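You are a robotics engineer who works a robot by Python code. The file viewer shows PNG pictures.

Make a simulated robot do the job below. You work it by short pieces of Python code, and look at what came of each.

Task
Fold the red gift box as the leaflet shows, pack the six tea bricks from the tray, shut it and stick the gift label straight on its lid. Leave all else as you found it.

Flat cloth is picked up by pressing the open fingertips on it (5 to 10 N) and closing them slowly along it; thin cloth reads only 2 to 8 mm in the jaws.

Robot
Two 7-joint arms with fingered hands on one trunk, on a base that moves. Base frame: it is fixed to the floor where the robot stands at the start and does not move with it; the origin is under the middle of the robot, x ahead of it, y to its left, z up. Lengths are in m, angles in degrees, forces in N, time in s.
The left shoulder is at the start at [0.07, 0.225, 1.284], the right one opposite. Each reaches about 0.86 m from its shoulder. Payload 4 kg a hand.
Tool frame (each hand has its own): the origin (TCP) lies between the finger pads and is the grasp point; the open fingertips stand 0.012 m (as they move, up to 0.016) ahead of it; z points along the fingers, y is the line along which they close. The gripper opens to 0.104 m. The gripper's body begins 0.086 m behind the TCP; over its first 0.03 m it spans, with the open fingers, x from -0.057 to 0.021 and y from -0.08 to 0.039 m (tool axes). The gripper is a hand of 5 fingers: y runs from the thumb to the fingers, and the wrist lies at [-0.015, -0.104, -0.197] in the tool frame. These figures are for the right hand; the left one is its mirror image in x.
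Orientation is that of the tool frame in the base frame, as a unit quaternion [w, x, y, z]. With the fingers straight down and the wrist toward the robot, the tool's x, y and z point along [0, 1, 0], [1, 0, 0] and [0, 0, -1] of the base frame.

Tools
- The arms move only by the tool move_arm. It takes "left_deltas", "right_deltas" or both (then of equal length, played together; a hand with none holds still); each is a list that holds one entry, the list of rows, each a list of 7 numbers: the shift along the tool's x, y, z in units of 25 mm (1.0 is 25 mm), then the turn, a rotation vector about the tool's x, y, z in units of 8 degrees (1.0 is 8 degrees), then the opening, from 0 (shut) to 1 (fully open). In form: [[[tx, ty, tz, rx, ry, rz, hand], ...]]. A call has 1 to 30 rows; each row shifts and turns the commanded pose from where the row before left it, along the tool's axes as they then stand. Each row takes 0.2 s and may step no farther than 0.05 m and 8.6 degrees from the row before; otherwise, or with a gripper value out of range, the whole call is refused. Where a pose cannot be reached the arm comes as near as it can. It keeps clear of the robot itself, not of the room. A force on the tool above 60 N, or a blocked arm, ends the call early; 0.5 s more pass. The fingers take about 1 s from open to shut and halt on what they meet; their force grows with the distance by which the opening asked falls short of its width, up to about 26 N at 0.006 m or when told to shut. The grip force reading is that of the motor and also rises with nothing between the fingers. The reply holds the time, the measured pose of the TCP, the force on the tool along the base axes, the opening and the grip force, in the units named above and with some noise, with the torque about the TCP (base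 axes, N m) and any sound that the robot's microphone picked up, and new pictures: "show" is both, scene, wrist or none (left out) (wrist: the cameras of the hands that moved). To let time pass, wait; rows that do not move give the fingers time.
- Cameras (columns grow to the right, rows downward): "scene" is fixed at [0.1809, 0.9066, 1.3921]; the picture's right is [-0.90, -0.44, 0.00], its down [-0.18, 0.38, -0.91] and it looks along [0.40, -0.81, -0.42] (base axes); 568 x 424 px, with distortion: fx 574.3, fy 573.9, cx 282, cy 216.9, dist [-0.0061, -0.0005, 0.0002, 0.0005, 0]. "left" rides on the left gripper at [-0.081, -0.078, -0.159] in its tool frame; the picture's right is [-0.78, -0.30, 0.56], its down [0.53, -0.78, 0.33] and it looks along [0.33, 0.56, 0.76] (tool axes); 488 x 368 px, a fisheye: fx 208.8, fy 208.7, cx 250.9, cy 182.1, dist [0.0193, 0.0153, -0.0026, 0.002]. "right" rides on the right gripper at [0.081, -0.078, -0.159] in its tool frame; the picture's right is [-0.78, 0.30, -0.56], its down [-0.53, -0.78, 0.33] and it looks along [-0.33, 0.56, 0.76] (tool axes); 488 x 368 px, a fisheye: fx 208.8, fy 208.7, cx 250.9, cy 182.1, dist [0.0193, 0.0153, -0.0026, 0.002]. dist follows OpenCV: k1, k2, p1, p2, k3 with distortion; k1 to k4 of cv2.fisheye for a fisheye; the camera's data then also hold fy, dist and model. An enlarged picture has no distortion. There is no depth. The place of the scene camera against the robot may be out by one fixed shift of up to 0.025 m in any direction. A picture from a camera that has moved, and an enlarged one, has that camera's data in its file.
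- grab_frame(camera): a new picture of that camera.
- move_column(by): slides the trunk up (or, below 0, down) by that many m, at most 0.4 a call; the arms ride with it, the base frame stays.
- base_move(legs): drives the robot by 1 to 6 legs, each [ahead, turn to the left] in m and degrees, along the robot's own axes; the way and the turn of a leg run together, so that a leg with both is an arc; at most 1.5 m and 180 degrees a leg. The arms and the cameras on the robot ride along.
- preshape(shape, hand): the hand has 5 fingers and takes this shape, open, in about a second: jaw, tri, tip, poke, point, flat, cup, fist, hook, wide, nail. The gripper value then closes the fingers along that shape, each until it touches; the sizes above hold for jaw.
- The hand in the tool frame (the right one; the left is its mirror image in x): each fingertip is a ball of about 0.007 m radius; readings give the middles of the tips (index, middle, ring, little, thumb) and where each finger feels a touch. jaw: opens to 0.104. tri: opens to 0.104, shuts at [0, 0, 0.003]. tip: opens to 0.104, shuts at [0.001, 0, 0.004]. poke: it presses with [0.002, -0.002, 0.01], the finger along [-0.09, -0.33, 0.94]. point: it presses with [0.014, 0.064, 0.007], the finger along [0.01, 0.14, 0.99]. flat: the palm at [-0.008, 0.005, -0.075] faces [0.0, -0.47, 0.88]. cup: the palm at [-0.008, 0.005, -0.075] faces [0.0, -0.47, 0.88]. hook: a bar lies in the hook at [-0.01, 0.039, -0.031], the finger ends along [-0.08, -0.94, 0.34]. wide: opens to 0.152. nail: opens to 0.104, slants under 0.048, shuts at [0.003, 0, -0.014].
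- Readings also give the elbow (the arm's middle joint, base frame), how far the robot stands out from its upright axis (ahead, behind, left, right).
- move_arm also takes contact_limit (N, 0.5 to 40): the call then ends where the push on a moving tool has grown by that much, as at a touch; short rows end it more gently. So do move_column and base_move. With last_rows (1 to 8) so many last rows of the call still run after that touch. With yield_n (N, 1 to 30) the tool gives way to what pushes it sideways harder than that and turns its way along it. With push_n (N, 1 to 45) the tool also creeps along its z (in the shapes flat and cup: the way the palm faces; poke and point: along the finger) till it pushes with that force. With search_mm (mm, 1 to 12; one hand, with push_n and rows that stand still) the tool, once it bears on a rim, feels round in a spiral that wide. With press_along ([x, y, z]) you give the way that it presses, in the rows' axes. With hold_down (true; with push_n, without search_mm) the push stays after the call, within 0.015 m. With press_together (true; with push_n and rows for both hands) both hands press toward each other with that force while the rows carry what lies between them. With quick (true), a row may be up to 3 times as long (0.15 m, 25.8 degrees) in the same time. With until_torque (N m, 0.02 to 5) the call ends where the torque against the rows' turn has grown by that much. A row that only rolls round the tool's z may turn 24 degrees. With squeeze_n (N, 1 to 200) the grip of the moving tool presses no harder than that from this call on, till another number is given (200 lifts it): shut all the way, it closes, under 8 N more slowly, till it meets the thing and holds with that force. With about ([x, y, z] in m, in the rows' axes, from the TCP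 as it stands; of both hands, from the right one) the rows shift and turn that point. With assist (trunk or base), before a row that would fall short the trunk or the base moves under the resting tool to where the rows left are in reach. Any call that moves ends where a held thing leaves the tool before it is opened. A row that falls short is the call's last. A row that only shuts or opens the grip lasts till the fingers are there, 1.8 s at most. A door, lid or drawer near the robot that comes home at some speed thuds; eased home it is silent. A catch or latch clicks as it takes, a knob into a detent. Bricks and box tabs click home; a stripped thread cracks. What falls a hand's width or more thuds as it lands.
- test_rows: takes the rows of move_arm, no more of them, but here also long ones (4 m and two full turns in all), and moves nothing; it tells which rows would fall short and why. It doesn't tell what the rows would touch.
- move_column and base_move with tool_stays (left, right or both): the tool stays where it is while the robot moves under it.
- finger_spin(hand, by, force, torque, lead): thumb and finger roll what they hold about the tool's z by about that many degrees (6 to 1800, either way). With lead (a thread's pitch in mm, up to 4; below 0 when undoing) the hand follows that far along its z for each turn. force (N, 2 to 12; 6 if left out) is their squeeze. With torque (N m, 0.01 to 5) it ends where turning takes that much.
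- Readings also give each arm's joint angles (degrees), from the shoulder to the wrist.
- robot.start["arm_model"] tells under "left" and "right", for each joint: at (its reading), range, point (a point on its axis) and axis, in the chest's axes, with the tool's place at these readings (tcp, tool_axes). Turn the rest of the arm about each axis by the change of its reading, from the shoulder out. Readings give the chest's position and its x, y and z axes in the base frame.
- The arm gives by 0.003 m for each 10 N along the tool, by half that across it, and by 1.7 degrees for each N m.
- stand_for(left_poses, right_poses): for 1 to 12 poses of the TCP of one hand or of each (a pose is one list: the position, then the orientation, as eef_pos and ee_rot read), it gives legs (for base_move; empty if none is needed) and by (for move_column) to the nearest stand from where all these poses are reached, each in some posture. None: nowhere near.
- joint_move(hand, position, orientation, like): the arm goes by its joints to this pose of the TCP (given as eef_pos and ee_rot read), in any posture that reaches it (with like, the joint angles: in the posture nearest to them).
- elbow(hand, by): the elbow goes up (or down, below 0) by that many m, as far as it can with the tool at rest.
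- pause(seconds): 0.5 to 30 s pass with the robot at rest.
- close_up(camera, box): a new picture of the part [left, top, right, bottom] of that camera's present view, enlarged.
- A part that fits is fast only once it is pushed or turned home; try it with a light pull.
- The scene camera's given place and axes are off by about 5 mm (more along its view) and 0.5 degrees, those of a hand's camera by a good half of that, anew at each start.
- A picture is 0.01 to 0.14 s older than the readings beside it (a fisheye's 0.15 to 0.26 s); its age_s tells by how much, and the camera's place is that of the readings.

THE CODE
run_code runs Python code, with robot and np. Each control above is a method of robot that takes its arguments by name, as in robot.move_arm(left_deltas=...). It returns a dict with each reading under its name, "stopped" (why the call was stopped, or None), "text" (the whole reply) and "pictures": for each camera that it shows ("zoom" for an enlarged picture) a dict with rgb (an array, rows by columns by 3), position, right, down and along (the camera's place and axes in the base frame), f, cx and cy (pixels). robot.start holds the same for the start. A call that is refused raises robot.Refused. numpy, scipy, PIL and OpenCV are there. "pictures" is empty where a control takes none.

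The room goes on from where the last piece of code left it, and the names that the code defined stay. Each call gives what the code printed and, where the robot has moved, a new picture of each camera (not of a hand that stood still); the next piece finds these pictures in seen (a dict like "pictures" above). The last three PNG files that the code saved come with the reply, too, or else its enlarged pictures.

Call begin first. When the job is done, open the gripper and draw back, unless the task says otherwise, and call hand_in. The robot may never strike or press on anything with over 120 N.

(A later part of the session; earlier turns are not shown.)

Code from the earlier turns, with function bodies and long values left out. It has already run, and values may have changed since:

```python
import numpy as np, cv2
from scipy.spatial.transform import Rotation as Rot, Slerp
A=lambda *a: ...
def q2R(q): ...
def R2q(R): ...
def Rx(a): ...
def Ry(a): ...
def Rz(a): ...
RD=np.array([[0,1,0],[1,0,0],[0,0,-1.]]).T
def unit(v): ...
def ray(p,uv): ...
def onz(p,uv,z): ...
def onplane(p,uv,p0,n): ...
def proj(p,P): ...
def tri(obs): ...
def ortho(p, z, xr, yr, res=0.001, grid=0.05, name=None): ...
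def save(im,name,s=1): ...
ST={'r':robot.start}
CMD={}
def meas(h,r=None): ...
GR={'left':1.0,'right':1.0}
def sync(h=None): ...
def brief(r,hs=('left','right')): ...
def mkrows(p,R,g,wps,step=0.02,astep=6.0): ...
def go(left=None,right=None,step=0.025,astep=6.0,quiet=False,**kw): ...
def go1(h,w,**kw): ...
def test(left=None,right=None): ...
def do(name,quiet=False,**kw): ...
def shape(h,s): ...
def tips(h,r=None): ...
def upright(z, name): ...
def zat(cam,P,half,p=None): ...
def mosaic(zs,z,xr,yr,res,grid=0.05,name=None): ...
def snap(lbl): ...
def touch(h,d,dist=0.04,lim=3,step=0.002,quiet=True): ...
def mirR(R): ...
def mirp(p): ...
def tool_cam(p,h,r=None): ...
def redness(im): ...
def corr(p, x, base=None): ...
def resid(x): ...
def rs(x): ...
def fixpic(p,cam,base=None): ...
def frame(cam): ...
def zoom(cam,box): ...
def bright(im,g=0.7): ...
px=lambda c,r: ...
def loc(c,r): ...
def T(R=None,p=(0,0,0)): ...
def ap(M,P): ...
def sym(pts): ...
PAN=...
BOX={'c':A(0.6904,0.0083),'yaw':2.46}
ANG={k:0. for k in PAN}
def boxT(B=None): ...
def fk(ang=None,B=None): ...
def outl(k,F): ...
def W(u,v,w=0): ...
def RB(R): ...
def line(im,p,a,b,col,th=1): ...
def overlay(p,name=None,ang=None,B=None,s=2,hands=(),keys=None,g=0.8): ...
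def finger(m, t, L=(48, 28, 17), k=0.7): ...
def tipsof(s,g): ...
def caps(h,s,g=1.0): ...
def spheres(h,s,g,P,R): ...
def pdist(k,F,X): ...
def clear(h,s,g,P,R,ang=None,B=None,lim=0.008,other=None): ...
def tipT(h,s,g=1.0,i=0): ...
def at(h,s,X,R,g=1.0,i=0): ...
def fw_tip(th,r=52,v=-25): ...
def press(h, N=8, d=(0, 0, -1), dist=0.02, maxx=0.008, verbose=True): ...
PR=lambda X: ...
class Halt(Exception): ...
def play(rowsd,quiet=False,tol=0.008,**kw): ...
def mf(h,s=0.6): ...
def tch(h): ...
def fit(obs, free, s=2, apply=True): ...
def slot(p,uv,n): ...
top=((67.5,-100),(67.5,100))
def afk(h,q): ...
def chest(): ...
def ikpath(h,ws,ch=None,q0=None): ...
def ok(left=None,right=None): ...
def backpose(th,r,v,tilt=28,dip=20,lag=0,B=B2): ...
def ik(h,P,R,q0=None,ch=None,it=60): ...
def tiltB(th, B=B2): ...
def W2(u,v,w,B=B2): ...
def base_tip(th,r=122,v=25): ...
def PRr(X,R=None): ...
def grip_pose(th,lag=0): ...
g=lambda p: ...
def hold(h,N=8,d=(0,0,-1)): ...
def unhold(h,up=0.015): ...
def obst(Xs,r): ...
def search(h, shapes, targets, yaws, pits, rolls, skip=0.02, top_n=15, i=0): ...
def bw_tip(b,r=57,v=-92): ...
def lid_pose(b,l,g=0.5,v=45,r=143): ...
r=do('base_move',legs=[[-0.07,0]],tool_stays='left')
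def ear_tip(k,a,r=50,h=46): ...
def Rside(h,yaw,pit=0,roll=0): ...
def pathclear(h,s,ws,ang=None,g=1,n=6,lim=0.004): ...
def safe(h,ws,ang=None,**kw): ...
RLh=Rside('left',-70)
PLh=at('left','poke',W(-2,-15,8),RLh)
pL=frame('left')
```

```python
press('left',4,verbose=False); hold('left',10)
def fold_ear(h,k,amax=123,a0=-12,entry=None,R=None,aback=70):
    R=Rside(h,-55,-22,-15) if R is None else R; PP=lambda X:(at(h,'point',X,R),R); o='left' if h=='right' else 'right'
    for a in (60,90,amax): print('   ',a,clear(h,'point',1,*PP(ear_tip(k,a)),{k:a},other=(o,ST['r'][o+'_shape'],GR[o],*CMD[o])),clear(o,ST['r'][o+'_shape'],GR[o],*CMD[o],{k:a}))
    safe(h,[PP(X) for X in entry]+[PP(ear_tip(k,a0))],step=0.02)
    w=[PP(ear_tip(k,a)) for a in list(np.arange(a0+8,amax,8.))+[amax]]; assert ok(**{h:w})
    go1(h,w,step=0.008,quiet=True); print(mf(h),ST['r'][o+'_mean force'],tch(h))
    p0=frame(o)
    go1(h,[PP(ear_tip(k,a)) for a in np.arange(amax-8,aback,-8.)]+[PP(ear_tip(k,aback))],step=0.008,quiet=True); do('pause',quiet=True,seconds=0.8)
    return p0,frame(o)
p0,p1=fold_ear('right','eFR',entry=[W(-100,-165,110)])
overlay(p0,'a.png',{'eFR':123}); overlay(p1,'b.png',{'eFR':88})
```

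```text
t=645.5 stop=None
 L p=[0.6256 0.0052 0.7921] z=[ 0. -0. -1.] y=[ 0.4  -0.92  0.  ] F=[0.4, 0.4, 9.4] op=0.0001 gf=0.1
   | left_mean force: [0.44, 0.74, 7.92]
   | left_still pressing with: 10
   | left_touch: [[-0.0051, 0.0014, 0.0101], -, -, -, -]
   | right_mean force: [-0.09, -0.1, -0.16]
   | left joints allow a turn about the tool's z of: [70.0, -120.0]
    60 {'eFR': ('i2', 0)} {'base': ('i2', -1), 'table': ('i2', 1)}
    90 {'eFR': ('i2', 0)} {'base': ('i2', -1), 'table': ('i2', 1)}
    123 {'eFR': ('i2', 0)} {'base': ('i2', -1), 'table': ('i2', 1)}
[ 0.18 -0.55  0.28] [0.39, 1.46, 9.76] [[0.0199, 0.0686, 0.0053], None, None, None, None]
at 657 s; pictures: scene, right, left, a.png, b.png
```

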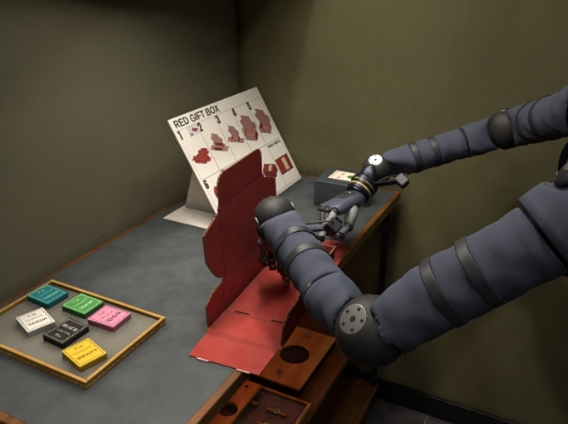

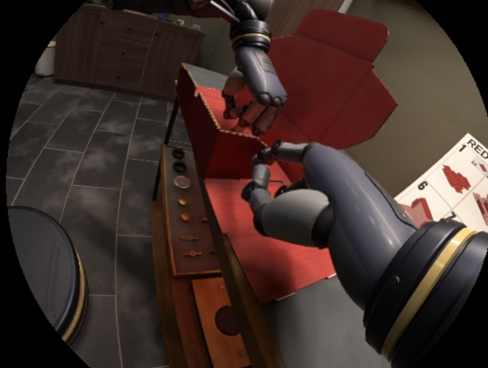

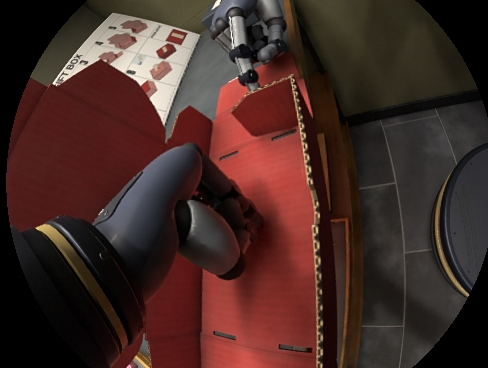

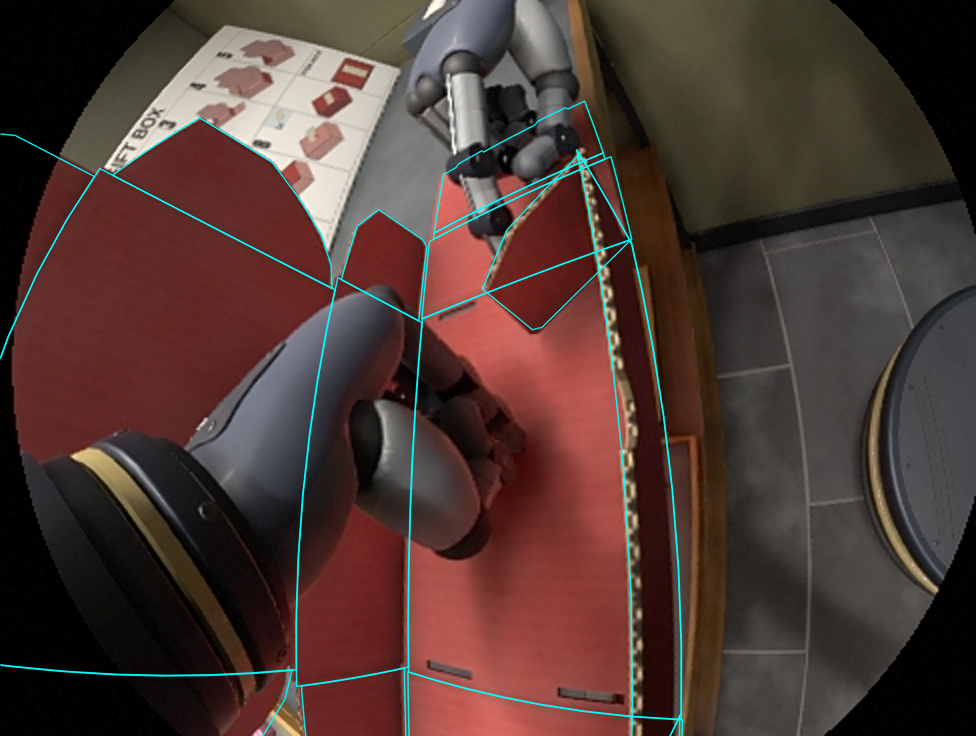

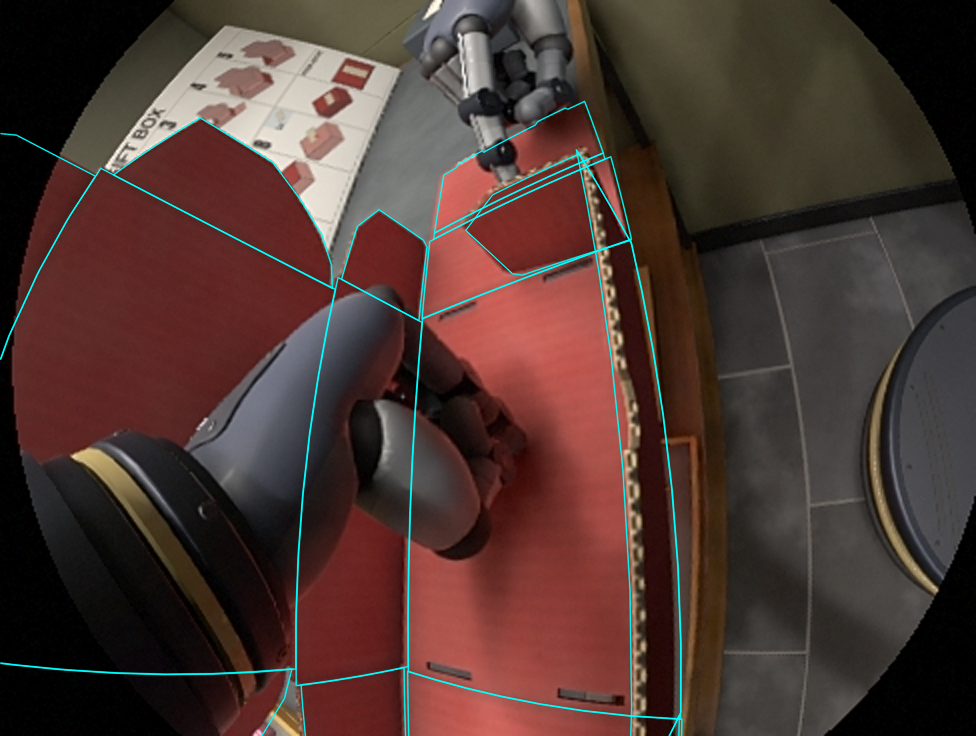

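```python
ANG.update(eFR=87,F=88)
p0,p1=fold_ear('right','eBR',entry=[W(-10,-195,50),W(90,-200,48)],a0=-8)
overlay(p0,'a.png',{'eBR':123}); overlay(p1,'b.png',{'eBR':88})
```

```text
60 {'eBR': ('i2', 0)} {'base': ('i2', -1), 'table': ('i2', 1)}
    90 {'eBR': ('i2', 0)} {'base': ('i2', -1), 'table': ('i2', 1)}
    123 {'eBR': ('i2', 0)} {'base': ('i2', -1), 'table': ('i2', 1)}
[-1.08 -0.29  0.55] [-0.93, 2.76, 11.22] [[0.01, 0.0691, 0.0052], None, None, None, None]
at 667 s; pictures: scene, right, left, a.png, b.png
```

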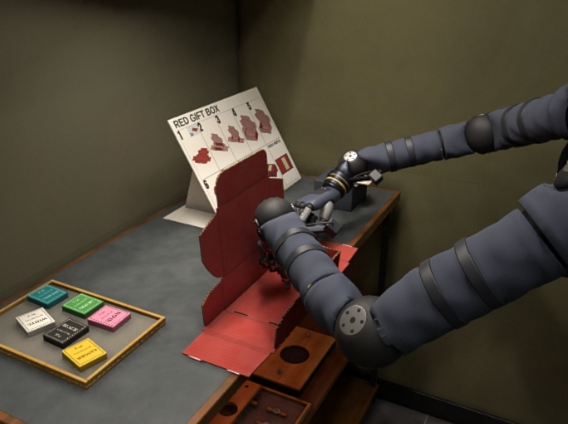

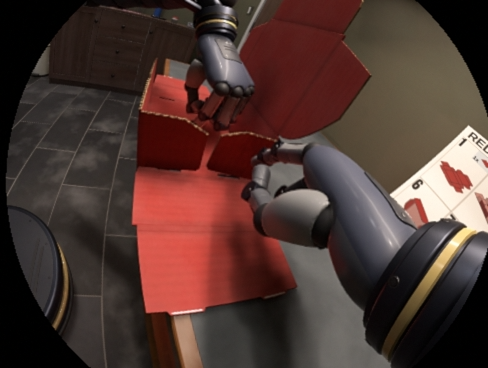

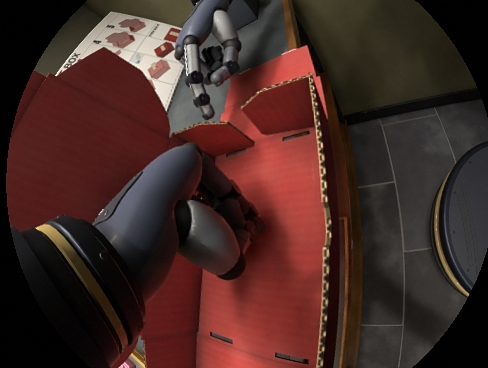

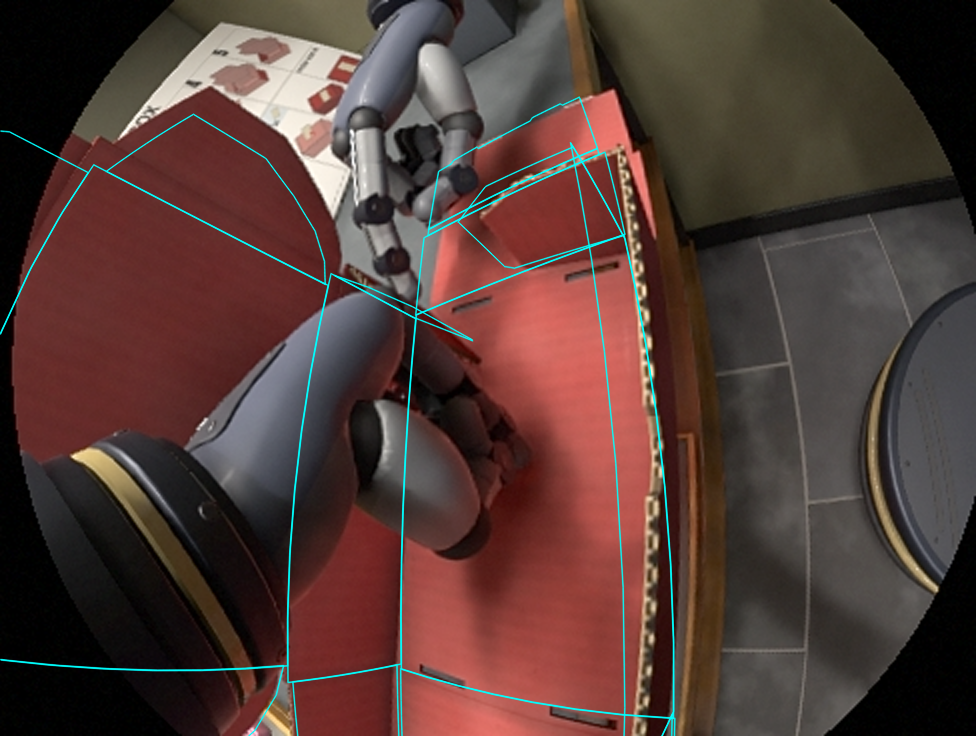

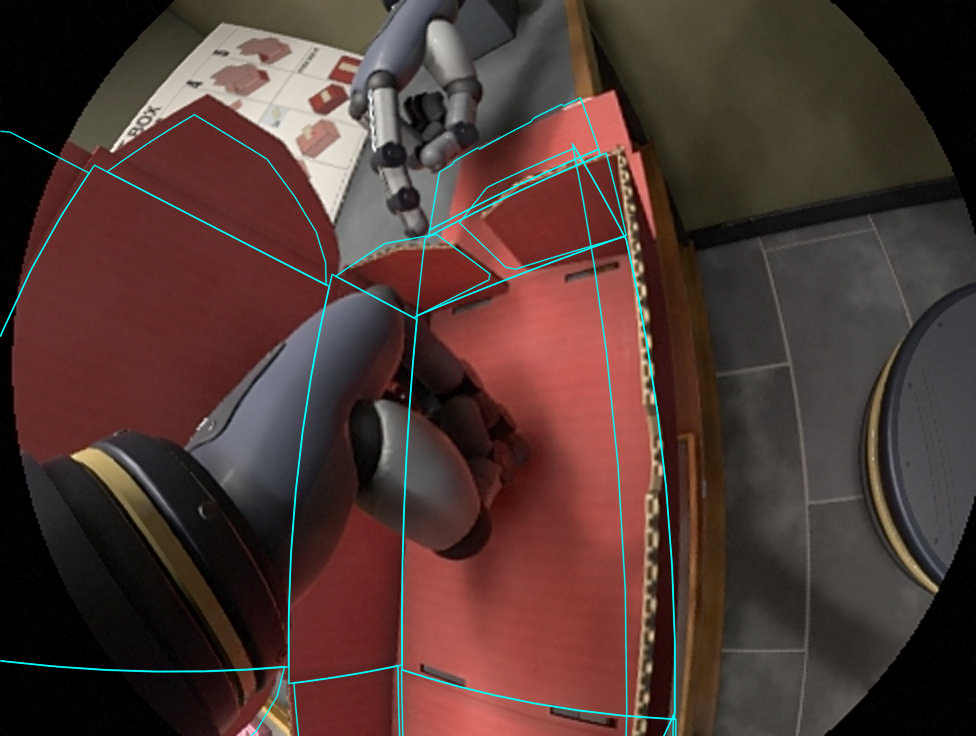

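```python
P,R=CMD['right']; go(right=[(P+A(-0.01,-0.04,0.03),R),(P+A(-0.03,-0.05,0.08),R)],quiet=True,step=0.015)
unhold('left',0.02); do('pause',quiet=True,seconds=0.5)
BOX.update(c=A(0.623,0.021),yaw=-2.0); ANG.update(eBR=90)
pL=frame('left'); zL=zat('left',W(0,-100,35),55,pL); zR=zat('right',W(0,-100,35),65)
overlay(pL,'a.png'); overlay(zL,'b.png'); overlay(zR,'c.png')
```

```text
at 672 s; pictures: scene, right, left, a.png, b.png, c.png
```

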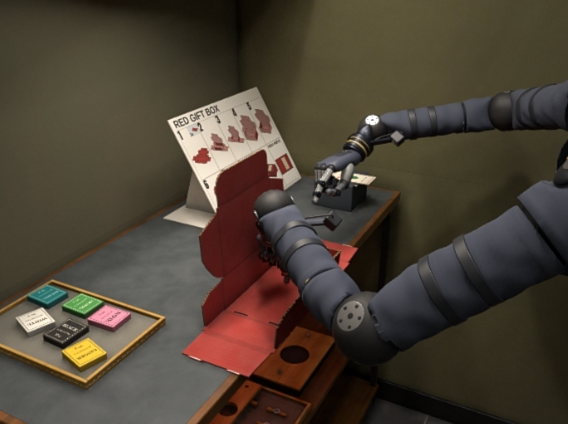

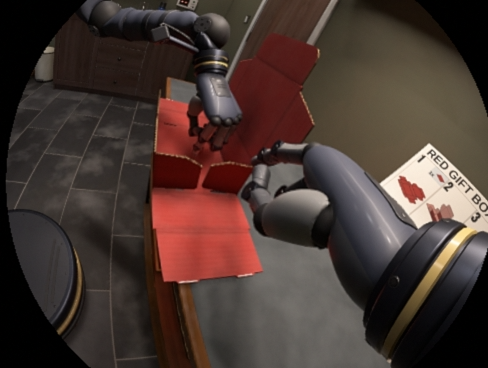

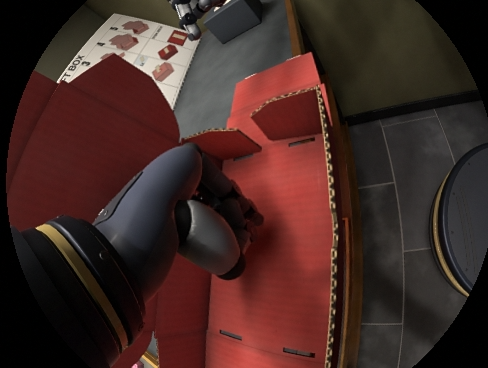

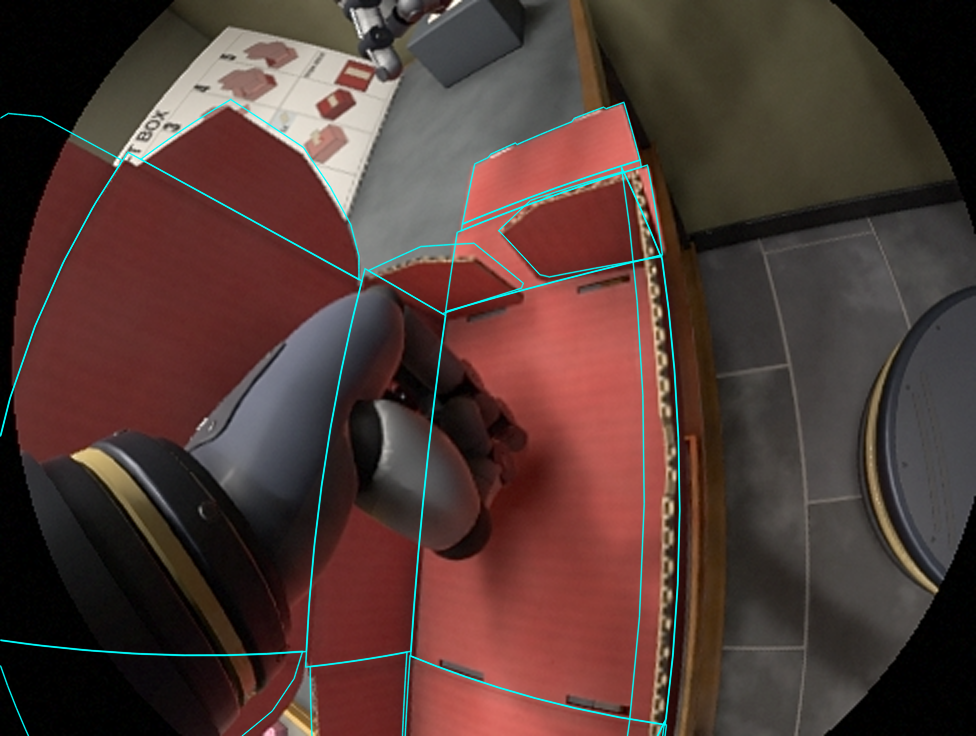

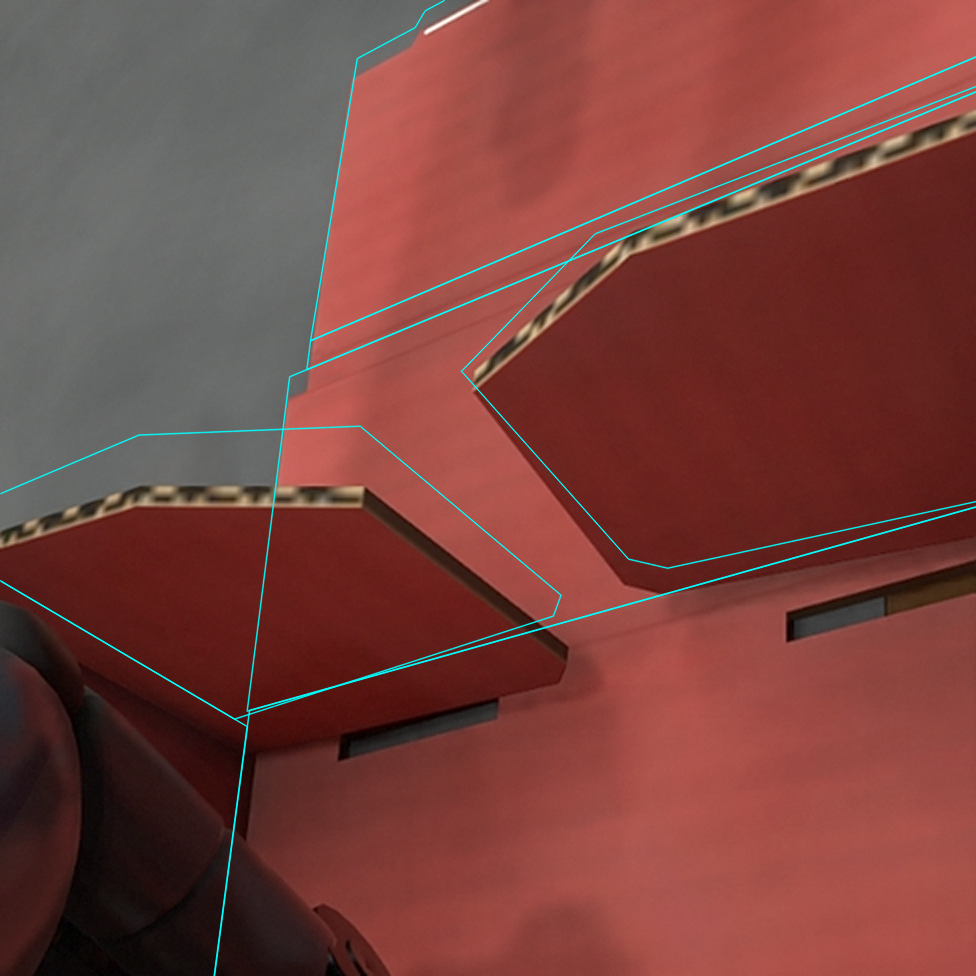

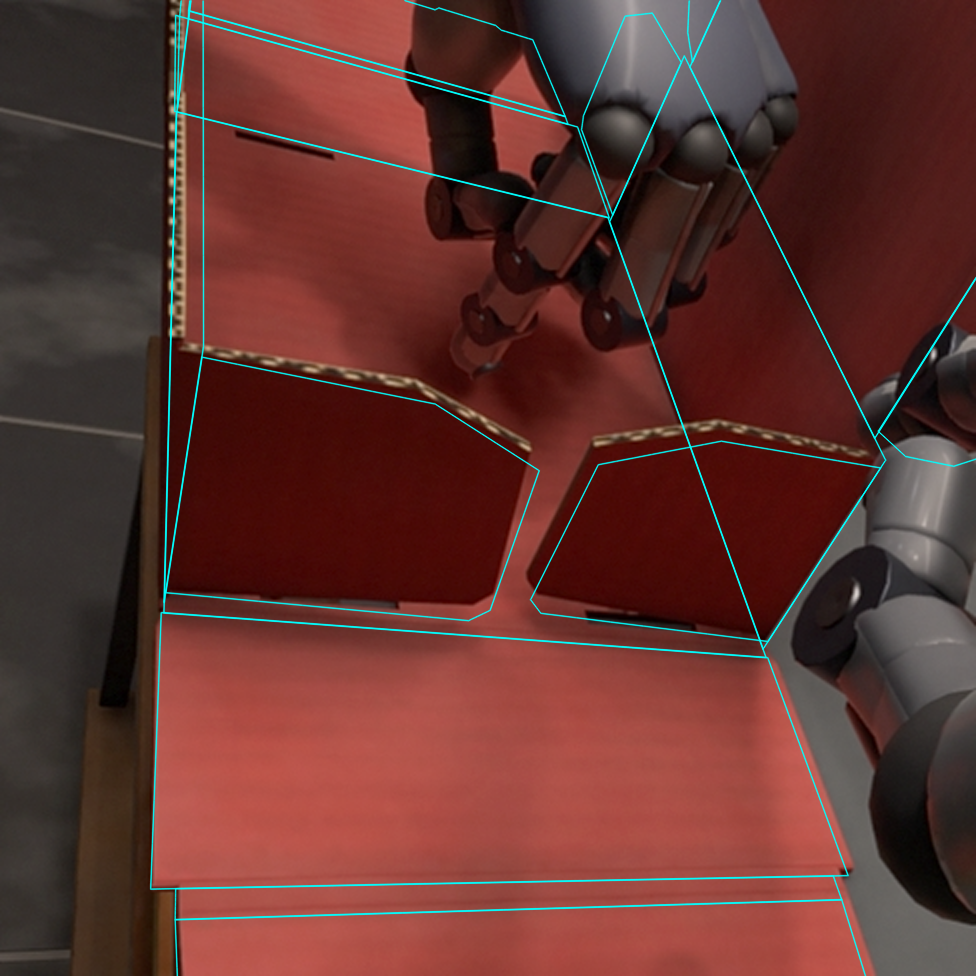

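```python
fit([slot(pL,(462,669),'LB'),slot(pL,(597,704),'LF'),slot(pL,(603,285),'RF'),slot(zR,(284,145),'LF'),(zR,(852,869),'SR',(68,72.5,1)),(pL,(622,108),'IR',(66.4,-65.8,1)),
 (zL,(628,245),'eFR',(42.5,-63)),(zL,(476,380),'eFR',(67,-50)),(zL,(140,496),'eBR',(42.5,63)),(zL,(363,496),'eBR',(67,50)),
 (zR,(417,385),'eFR',(42.5,-63)),(zR,(530,447),'eFR',(67,-50)),(zR,(718,425),'eBR',(42.5,63)),(zR,(594,442),'eBR',(67,50)),
 (pL,(668,520),'F')+top,(zR,(177,300),'F')+top,(pL,(228,105),'fR',(59,112))],['x','y','yaw','F','B','eFR','eBR','lid'])
RLo=Rside('left',-55,-22,-15)
safe('left',[(CMD['left'][0]+A(0,0,0.075),None),(at('left','poke',W(-20,170,130),RLo),RLo)],step=0.02)
shape('left','point'); shape('right','poke')
RRh=Rside('right',-70); PRh=at('right','poke',W(-2,25,8),RRh)
safe('right',[(at('right','poke',W(-5,-100,110),RRh),RRh),(PRh+A(0,0,0.08),RRh),(PRh+A(0,0,0.008),RRh)],step=0.02)
press('right',4,verbose=False); hold('right',11)
p0,p1=fold_ear('left','eFL',entry=[W(-100,165,110)])
overlay(p0,'a.png',{'eFL':123}); overlay(p1,'b.png',{'eFL':88})
```

```text
fit {'F': 85.2, 'B': 87.2, 'eFR': 88.4, 'eBR': 95.3, 'lid': -0.7} [0.6211 0.0237] {'yaw': -1.223} res [-1.3 -0.2 -0.1 -0.  -0.6 -1.4 -0.7 -1.  -1.4 -2.1 -0.7 -3.2 -1.2 -1.1 -1.2 -0.4 -0.5 -1.6 -0.6 -0.8 -0.1 -0.4 -0.8 -0.6 -1.7 -0.9 -1.4 -0.7 -1.1 -0.4 -0.5
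 -0.3]
t=688.0 stop=None
 R p=[0.6219 0.0495 0.7931] z=[-0.    0.01 -1.  ] y=[0.36 0.93 0.01] F=[1.0, -0.8, 11.2] op=0.0000 gf=0.1
   | left_mean force: [0.1, 0.02, -0.11]
   | right_mean force: [0.62, -0.39, 9.12]
   | right_still pressing with: 11
   | right_touch: [[0.0054, 0.0014, 0.0107], -, -, -, -]
   | right joints allow a turn about the tool's z of: [140.0, -60.0]
    60 {'eFL': ('i2', 0)} {'base': ('i2', 0), 'table': ('i2', 2)}
    90 {'eFL': ('i2', 0)} {'base': ('i2', 0), 'table': ('i2', 2)}
    123 {'eFL': ('i2', 0), 'other': ('i1', 'palm', 29)} {'base': ('i2', 0), 'table': ('i2', 2)}
[ 0.05  0.67 -0.13] [-0.02, 0.05, 11.71] [[-0.0186, 0.0681, 0.0049], None, None, None, None]
at 699 s; pictures: scene, right, left, a.png, b.png
```

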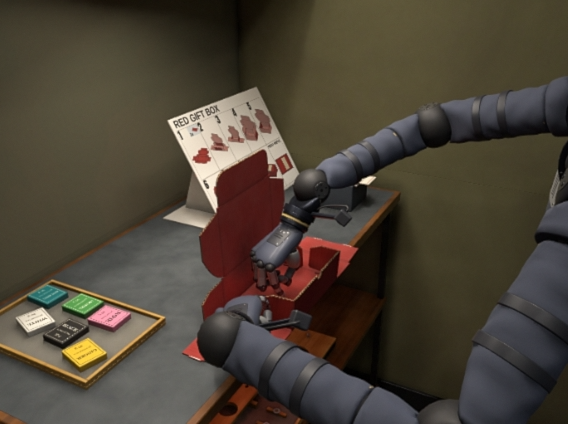

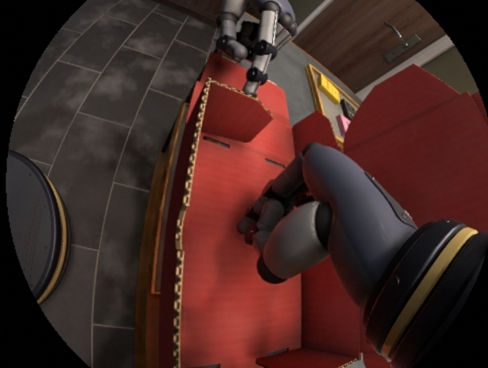

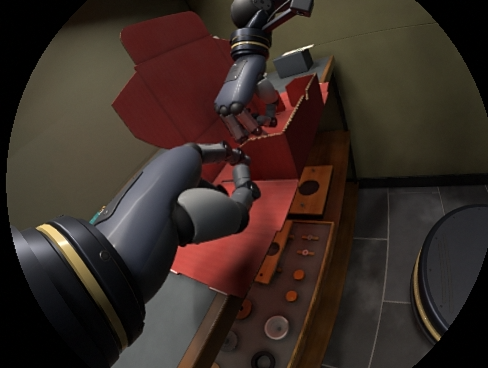

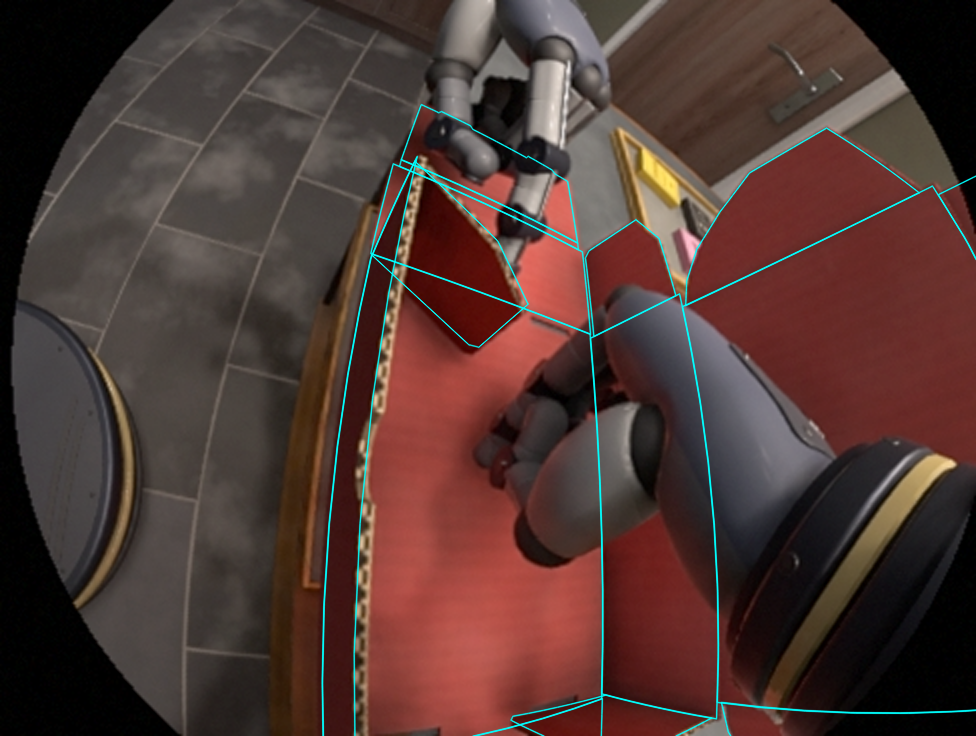

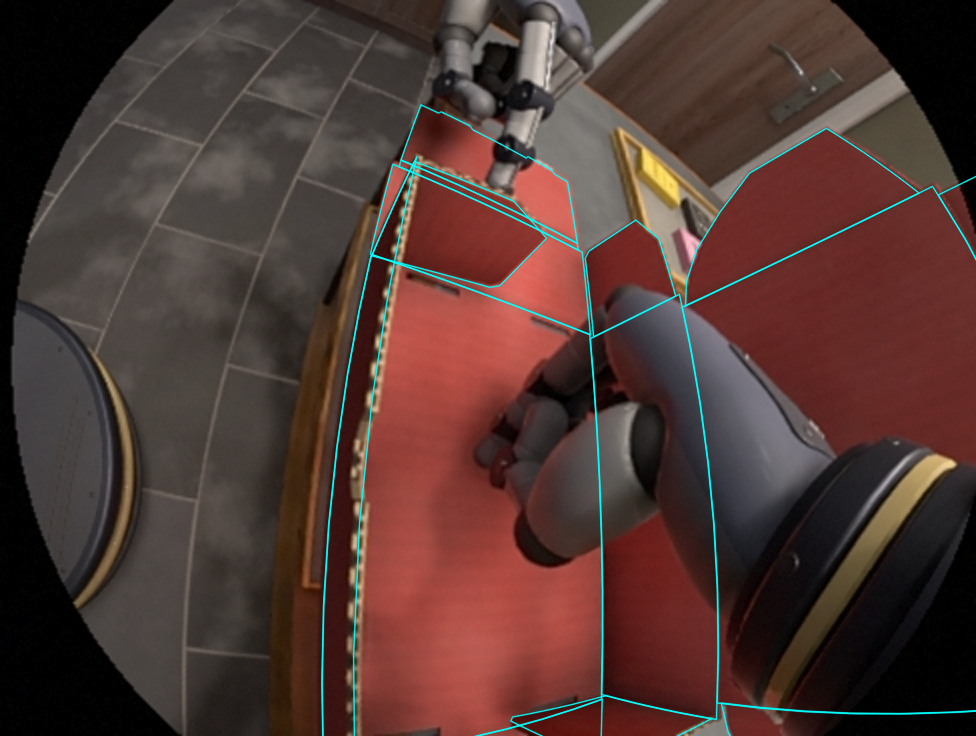

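```python
ANG.update(eFL=87)
p0,p1=fold_ear('left','eBL',amax=119,entry=[W(-10,195,50),W(90,200,48)],a0=-8)
overlay(p0,'a.png',{'eBL':119}); overlay(p1,'b.png',{'eBL':88})
```

```text
60 {'eBL': ('i2', 0)} {'base': ('i2', 0), 'table': ('i2', 2)}
    90 {'eBL': ('i2', 0)} {'base': ('i2', 0), 'table': ('i2', 2)}
    119 {'eBL': ('i2', 0), 'other': ('i2', 'm0', 24)} {'base': ('i2', 0), 'table': ('i2', 2)}
[-0.26  0.68  0.12] [0.82, 2.19, 11.19] [[-0.0103, 0.0692, 0.0049], None, None, None, None]
at 709 s; pictures: scene, left, a.png, b.png
```

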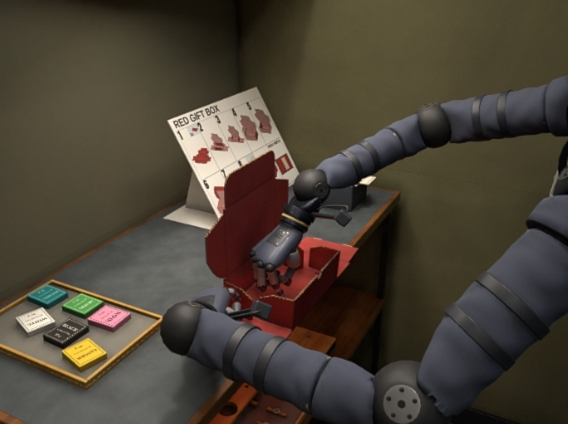

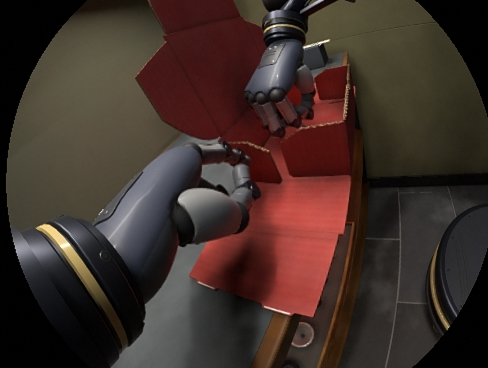

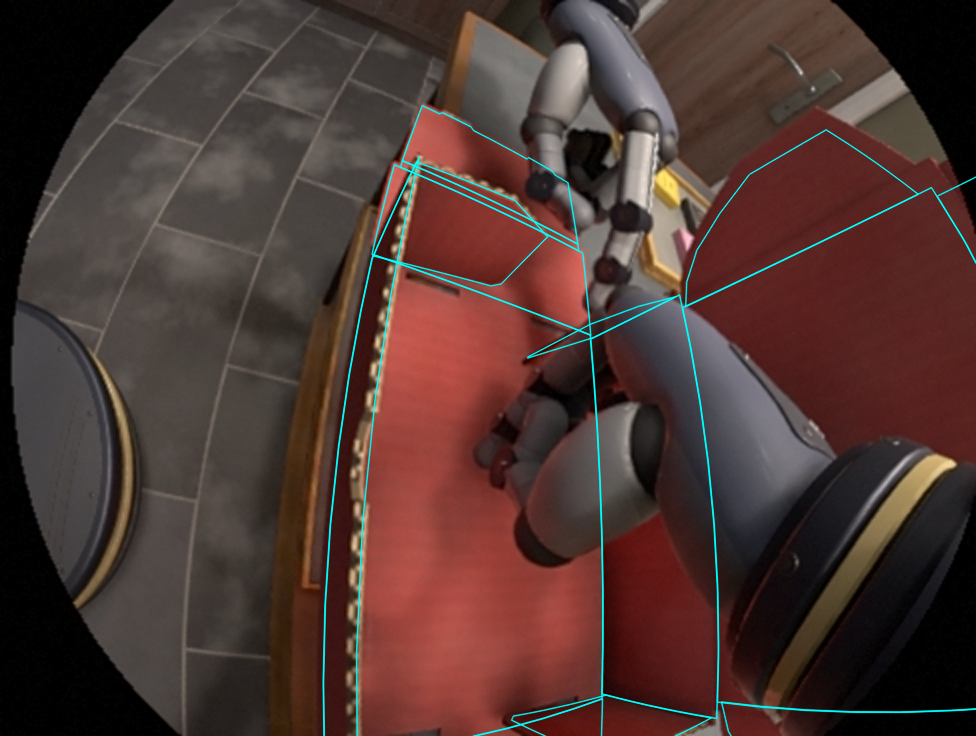

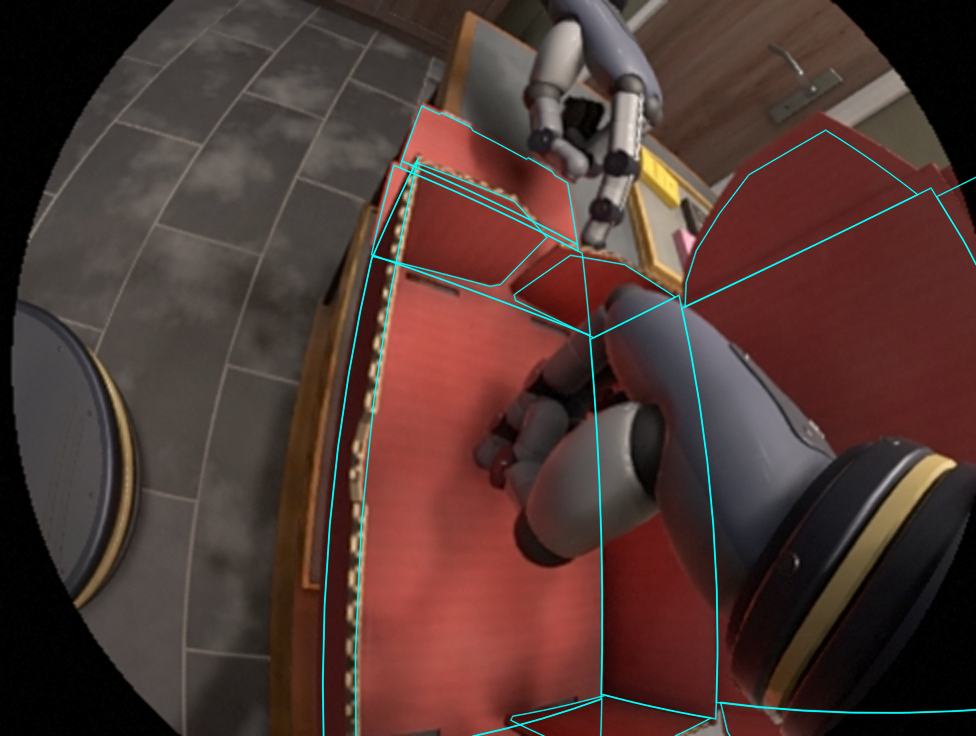

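```python
ANG.update(eBL=87,B=91)
fit([slot(p1,(433,285),'LF'),(p1,(422,104),'IL',(66.4,65.8,1)),(p1,(826,112),'fL',(59,-112)),(p1,(934,165),'lid',(139,97)),(p1,(356,600),'F')+top,(p1,(570,252),'eBL',(67,-50))],['B','eBL','F'])
R=CMD['left'][1]; PP=lambda X:(at('left','point',X,R),R)
safe('left',[PP(W(20,135,60)),PP(W(30,125,150))],step=0.015)
w=[PP(ap(fk({'B':b})['lid'],A(85,108,8)/1000)) for b in (92,83)]; assert ok(left=w)
go(left=w,step=0.005,quiet=True); go(left=PP(W(30,125,150)),step=0.006,quiet=True)
ANG.update(B=87)
overlay(frame('right'),'a.png')
def side_tip(k,th,r=55,u=-50):
    F=fk({k:th})[k]; return ap(F,A(r,-u if k=='SL' else u,-8)/1000)
def side_path(h):
    k='SL' if h=='left' else 'SR'; s=1 if h=='left' else -1; out=[]
    R0=Rside(h,-8,-24,0); ue=(0.570+0.0236*W(0,s*185)[1]-W(0,s*185)[0])*1000
    for X in (W(-115,s*185,-20),W(ue-13,s*185,-20),W(ue-13,s*185,-5),W(ue-13,s*185,10)): out.append(((at(h,'flat',X,R0,i=1),R0),0))
    for th,u,yaw in ((20,-58,-10),(30,-52,-12),(40,-48,-16),(50,-45,-20),(60,-42,-26),(70,-40,-32),(80,-40,-36),(87,-40,-38)):
        R=Rside(h,yaw,-24,0); out.append(((at(h,'flat',side_tip(k,th,55,u),R,i=0),R),th))
    print('table edge at u',ue); return out
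sp=side_path('left')
for (P,R),th in sp: print(th,clear('left','flat',1,P,R,{'SL':th},other=('right','poke',1,*CMD['right'])))
```

```text
fit {'B': 90.7, 'eBL': 85.6, 'F': 85.1} [0.6211 0.0237] {'yaw': -1.223} res [ 0.2  0.7 -0.1  0.3 -2.6  1.1 -1.1  1.5 -0.  -5.   0. ]
table edge at u -50.12290307825751
0 {}
0 {'IL': ('r2', 7), 'table': ('m2', 6)}
0 {'SL': ('i2', 1), 'sL': ('m2', -3), 'IL': ('r2', -5), 'table': ('m2', 6)}
0 {'SL': ('i2', 2), 'sL': ('m2', 2), 'IL': ('m2', 2)}
20 {'SL': ('i2', -7), 'sL': ('i1', -1), 'IL': ('r1', -1), 'table': ('m2', 7)}
30 {'SL': ('i2', -8), 'sL': ('i1', -4), 'IL': ('i1', 0)}
40 {'SL': ('i1', -8), 'sL': ('i1', -7), 'IL': ('i1', -5)}
50 {'SL': ('i1', -6), 'sL': ('i1', -7), 'IL': ('i1', -7)}
60 {'SL': ('i1', -3), 'sL': ('i1', -3), 'IL': ('i1', -2)}
70 {'SL': ('i2', 0), 'sL': ('i1', 0), 'IL': ('i1', 2)}
80 {'SL': ('i2', 0), 'sL': ('i2', 3), 'IL': ('i1', 5)}
87 {'eFL': ('i2', 4), 'SL': ('i2', 0), 'sL': ('i2', 5), 'IL': ('i1', 7)}
at 716 s; pictures: scene, left, a.png
```

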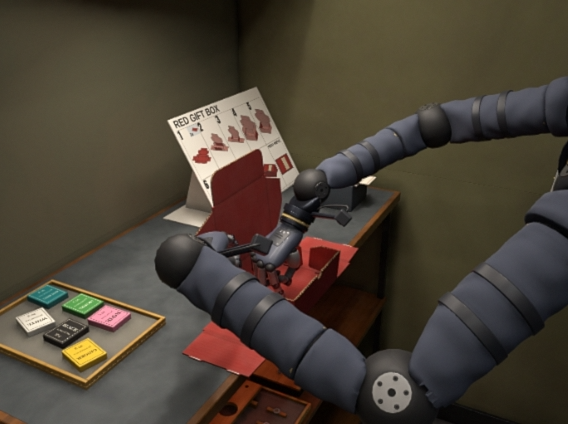

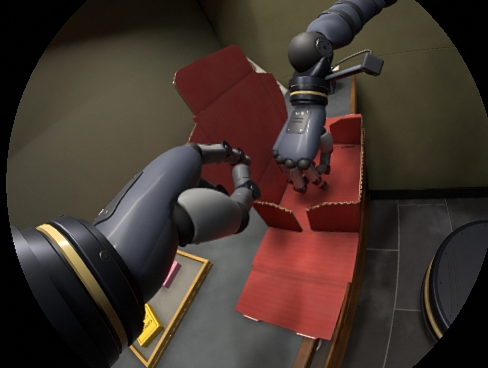

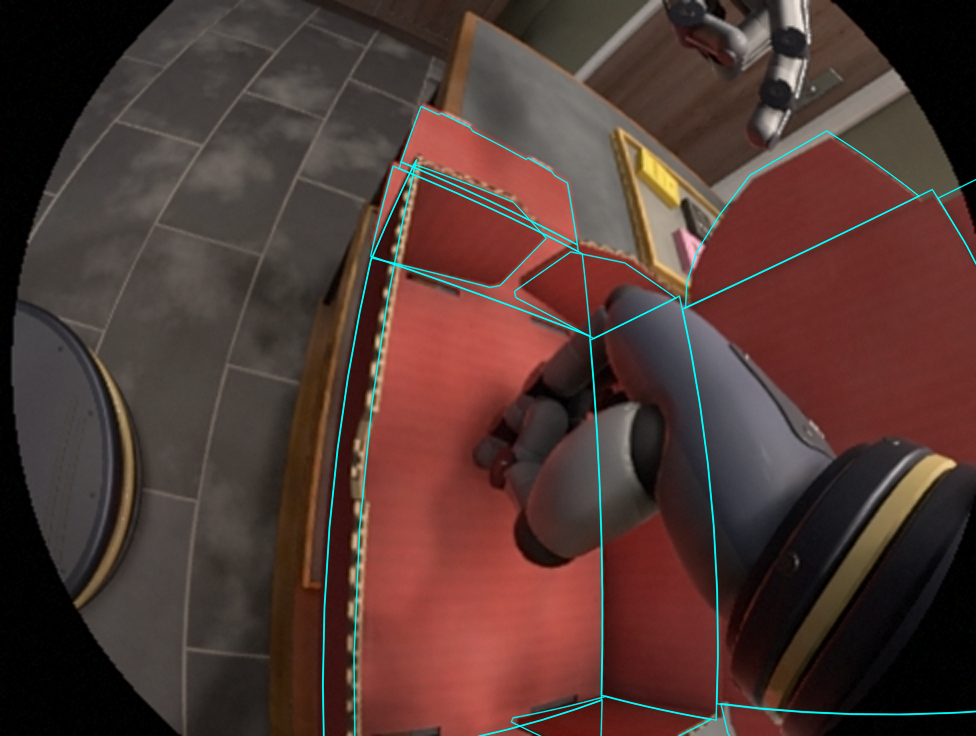

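```python
R0=sp[0][0][1]
safe('left',[(A(0.50,0.27,0.90),Rside('left',-30,-22,-5)),(A(0.42,0.22,0.85),R0)],step=0.025)
shape('left','flat')
safe('left',[(sp[0][0][0]+A(0,0,0.05),R0),sp[0][0]],step=0.02)
assert ok(left=[a for a,t in sp[1:]])
hold('right',11)
r=go(left=sp[1][0],step=0.005,contact_limit=4,quiet=True); assert not r['stopped']
for a,t in sp[2:]:
    go(left=a,step=0.005,astep=2,quiet=True); print(t,mf('left'),ST['r']['right_mean force'],[k for k,a in zip('imrlt',tch('left') or []) if a])
overlay(frame('right'),'a.png',{'SL':87}); overlay(frame('left'),'b.png',{'SL':87})
```

```text
left hand would fall short: row 2 (row 2: joint 4 at its end (1 is at the shoulder); short by 0.017 m and 4.0 degrees; the last pose is in reach with the trunk moved by 0.05 m; with assist the robot looks for a place from which the rows are in reach)
left fingertips at the last pose, as now bent (base frame): [[0.474, 0.197, 0.875], [0.391, 0.235, 0.9], [0.389, 0.251, 0.903], [0.389, 0.263, 0.907], [0.434, 0.2, 0.887]]
Traceback (most recent call last):
  File "code74", line 2, in <module>
    safe('left',[(A(0.50,0.27,0.90),Rside('left',-30,-22,-5)),(A(0.42,0.22,0.85),R0)],step=0.025)
    ~~~~^^^^^^^^^^^^^^^^^^^^^^^^^^^^^^^^^^^^^^^^^^^^^^^^^^^^^^^^^^^^^^^^^^^^^^^^^^^^^^^^^^^^^^^^^
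  File "code67", line 18, in safe
    assert pathclear(h,ST['r'][h+'_shape'],ws,ang,GR[h]),'path'; assert ok(**{h:ws}),'reach'
                                                                        ~~^^^^^^^^^^
AssertionError: reach
at 716 s; pictures: scene
```

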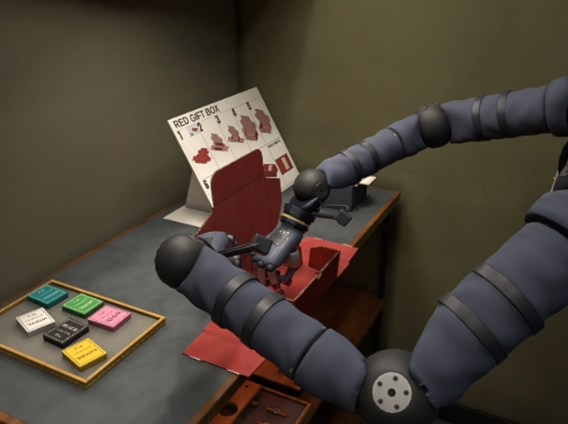

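```python
safe('left',[(A(0.52,0.27,0.88),Rside('left',-30,-22,-5)),(A(0.45,0.22,0.81),R0)],step=0.025)
shape('left','flat')
safe('left',[(sp[0][0][0]+A(0,0,0.05),R0),sp[0][0]],step=0.02)
assert ok(left=[a for a,t in sp[1:]])
hold('right',11)
r=go(left=sp[1][0],step=0.005,contact_limit=4,quiet=True); assert not r['stopped']
for a,t in sp[2:]:
    go(left=a,step=0.005,astep=2,quiet=True); print(t,mf('left'),ST['r']['right_mean force'],[k for k,a in zip('imrlt',tch('left') or []) if a])
overlay(frame('right'),'a.png',{'SL':87}); overlay(frame('left'),'b.png',{'SL':87})
```

```text
t=723.1 stop=None
 R p=[0.6197 0.0502 0.7897] z=[-0.  0. -1.] y=[0.36 0.93 0.  ] F=[-0.2, 0.1, 10.7] op=0.0000 gf=0.0
   | left_mean force: [-0.08, 0.03, -0.04]
   | right_mean force: [0.51, 0.47, 11.08]
   | right_still pressing with: 11
   | right_touch: [[0.0075, -0.0085, 0.0071], -, -, -, -]
   | right joints allow a turn about the tool's z of: [140.0, -60.0]
0 [-0.8   0.51 -0.57] [0.53, -0.2, 10.43] ['m']
0 [-1.1   0.14 -1.28] [0.25, 0.33, 10.26] ['i', 'm']
20 [-1.95  0.46 -1.9 ] [1.81, -0.28, 11.78] ['i']
30 [-0.85  0.82 -1.95] [1.47, -0.3, 11.69] ['i']
40 [ 0.14  0.8  -1.15] [1.13, -0.14, 12.16] ['i']
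50 [-0.76  1.73 -1.63] [1.4, -0.12, 11.5] ['i']
60 [ 0.06  1.71 -0.25] [1.38, -0.27, 11.84] ['i']
70 [ 0.05  1.51 -0.98] [1.16, -0.16, 10.82] ['i']
80 [-0.23  1.78 -0.68] [0.88, -0.57, 11.09] ['i']
87 [ 0.26  1.66 -0.54] [1.43, 0.24, 10.45] ['i']
at 742 s; pictures: scene, left, a.png, b.png
```

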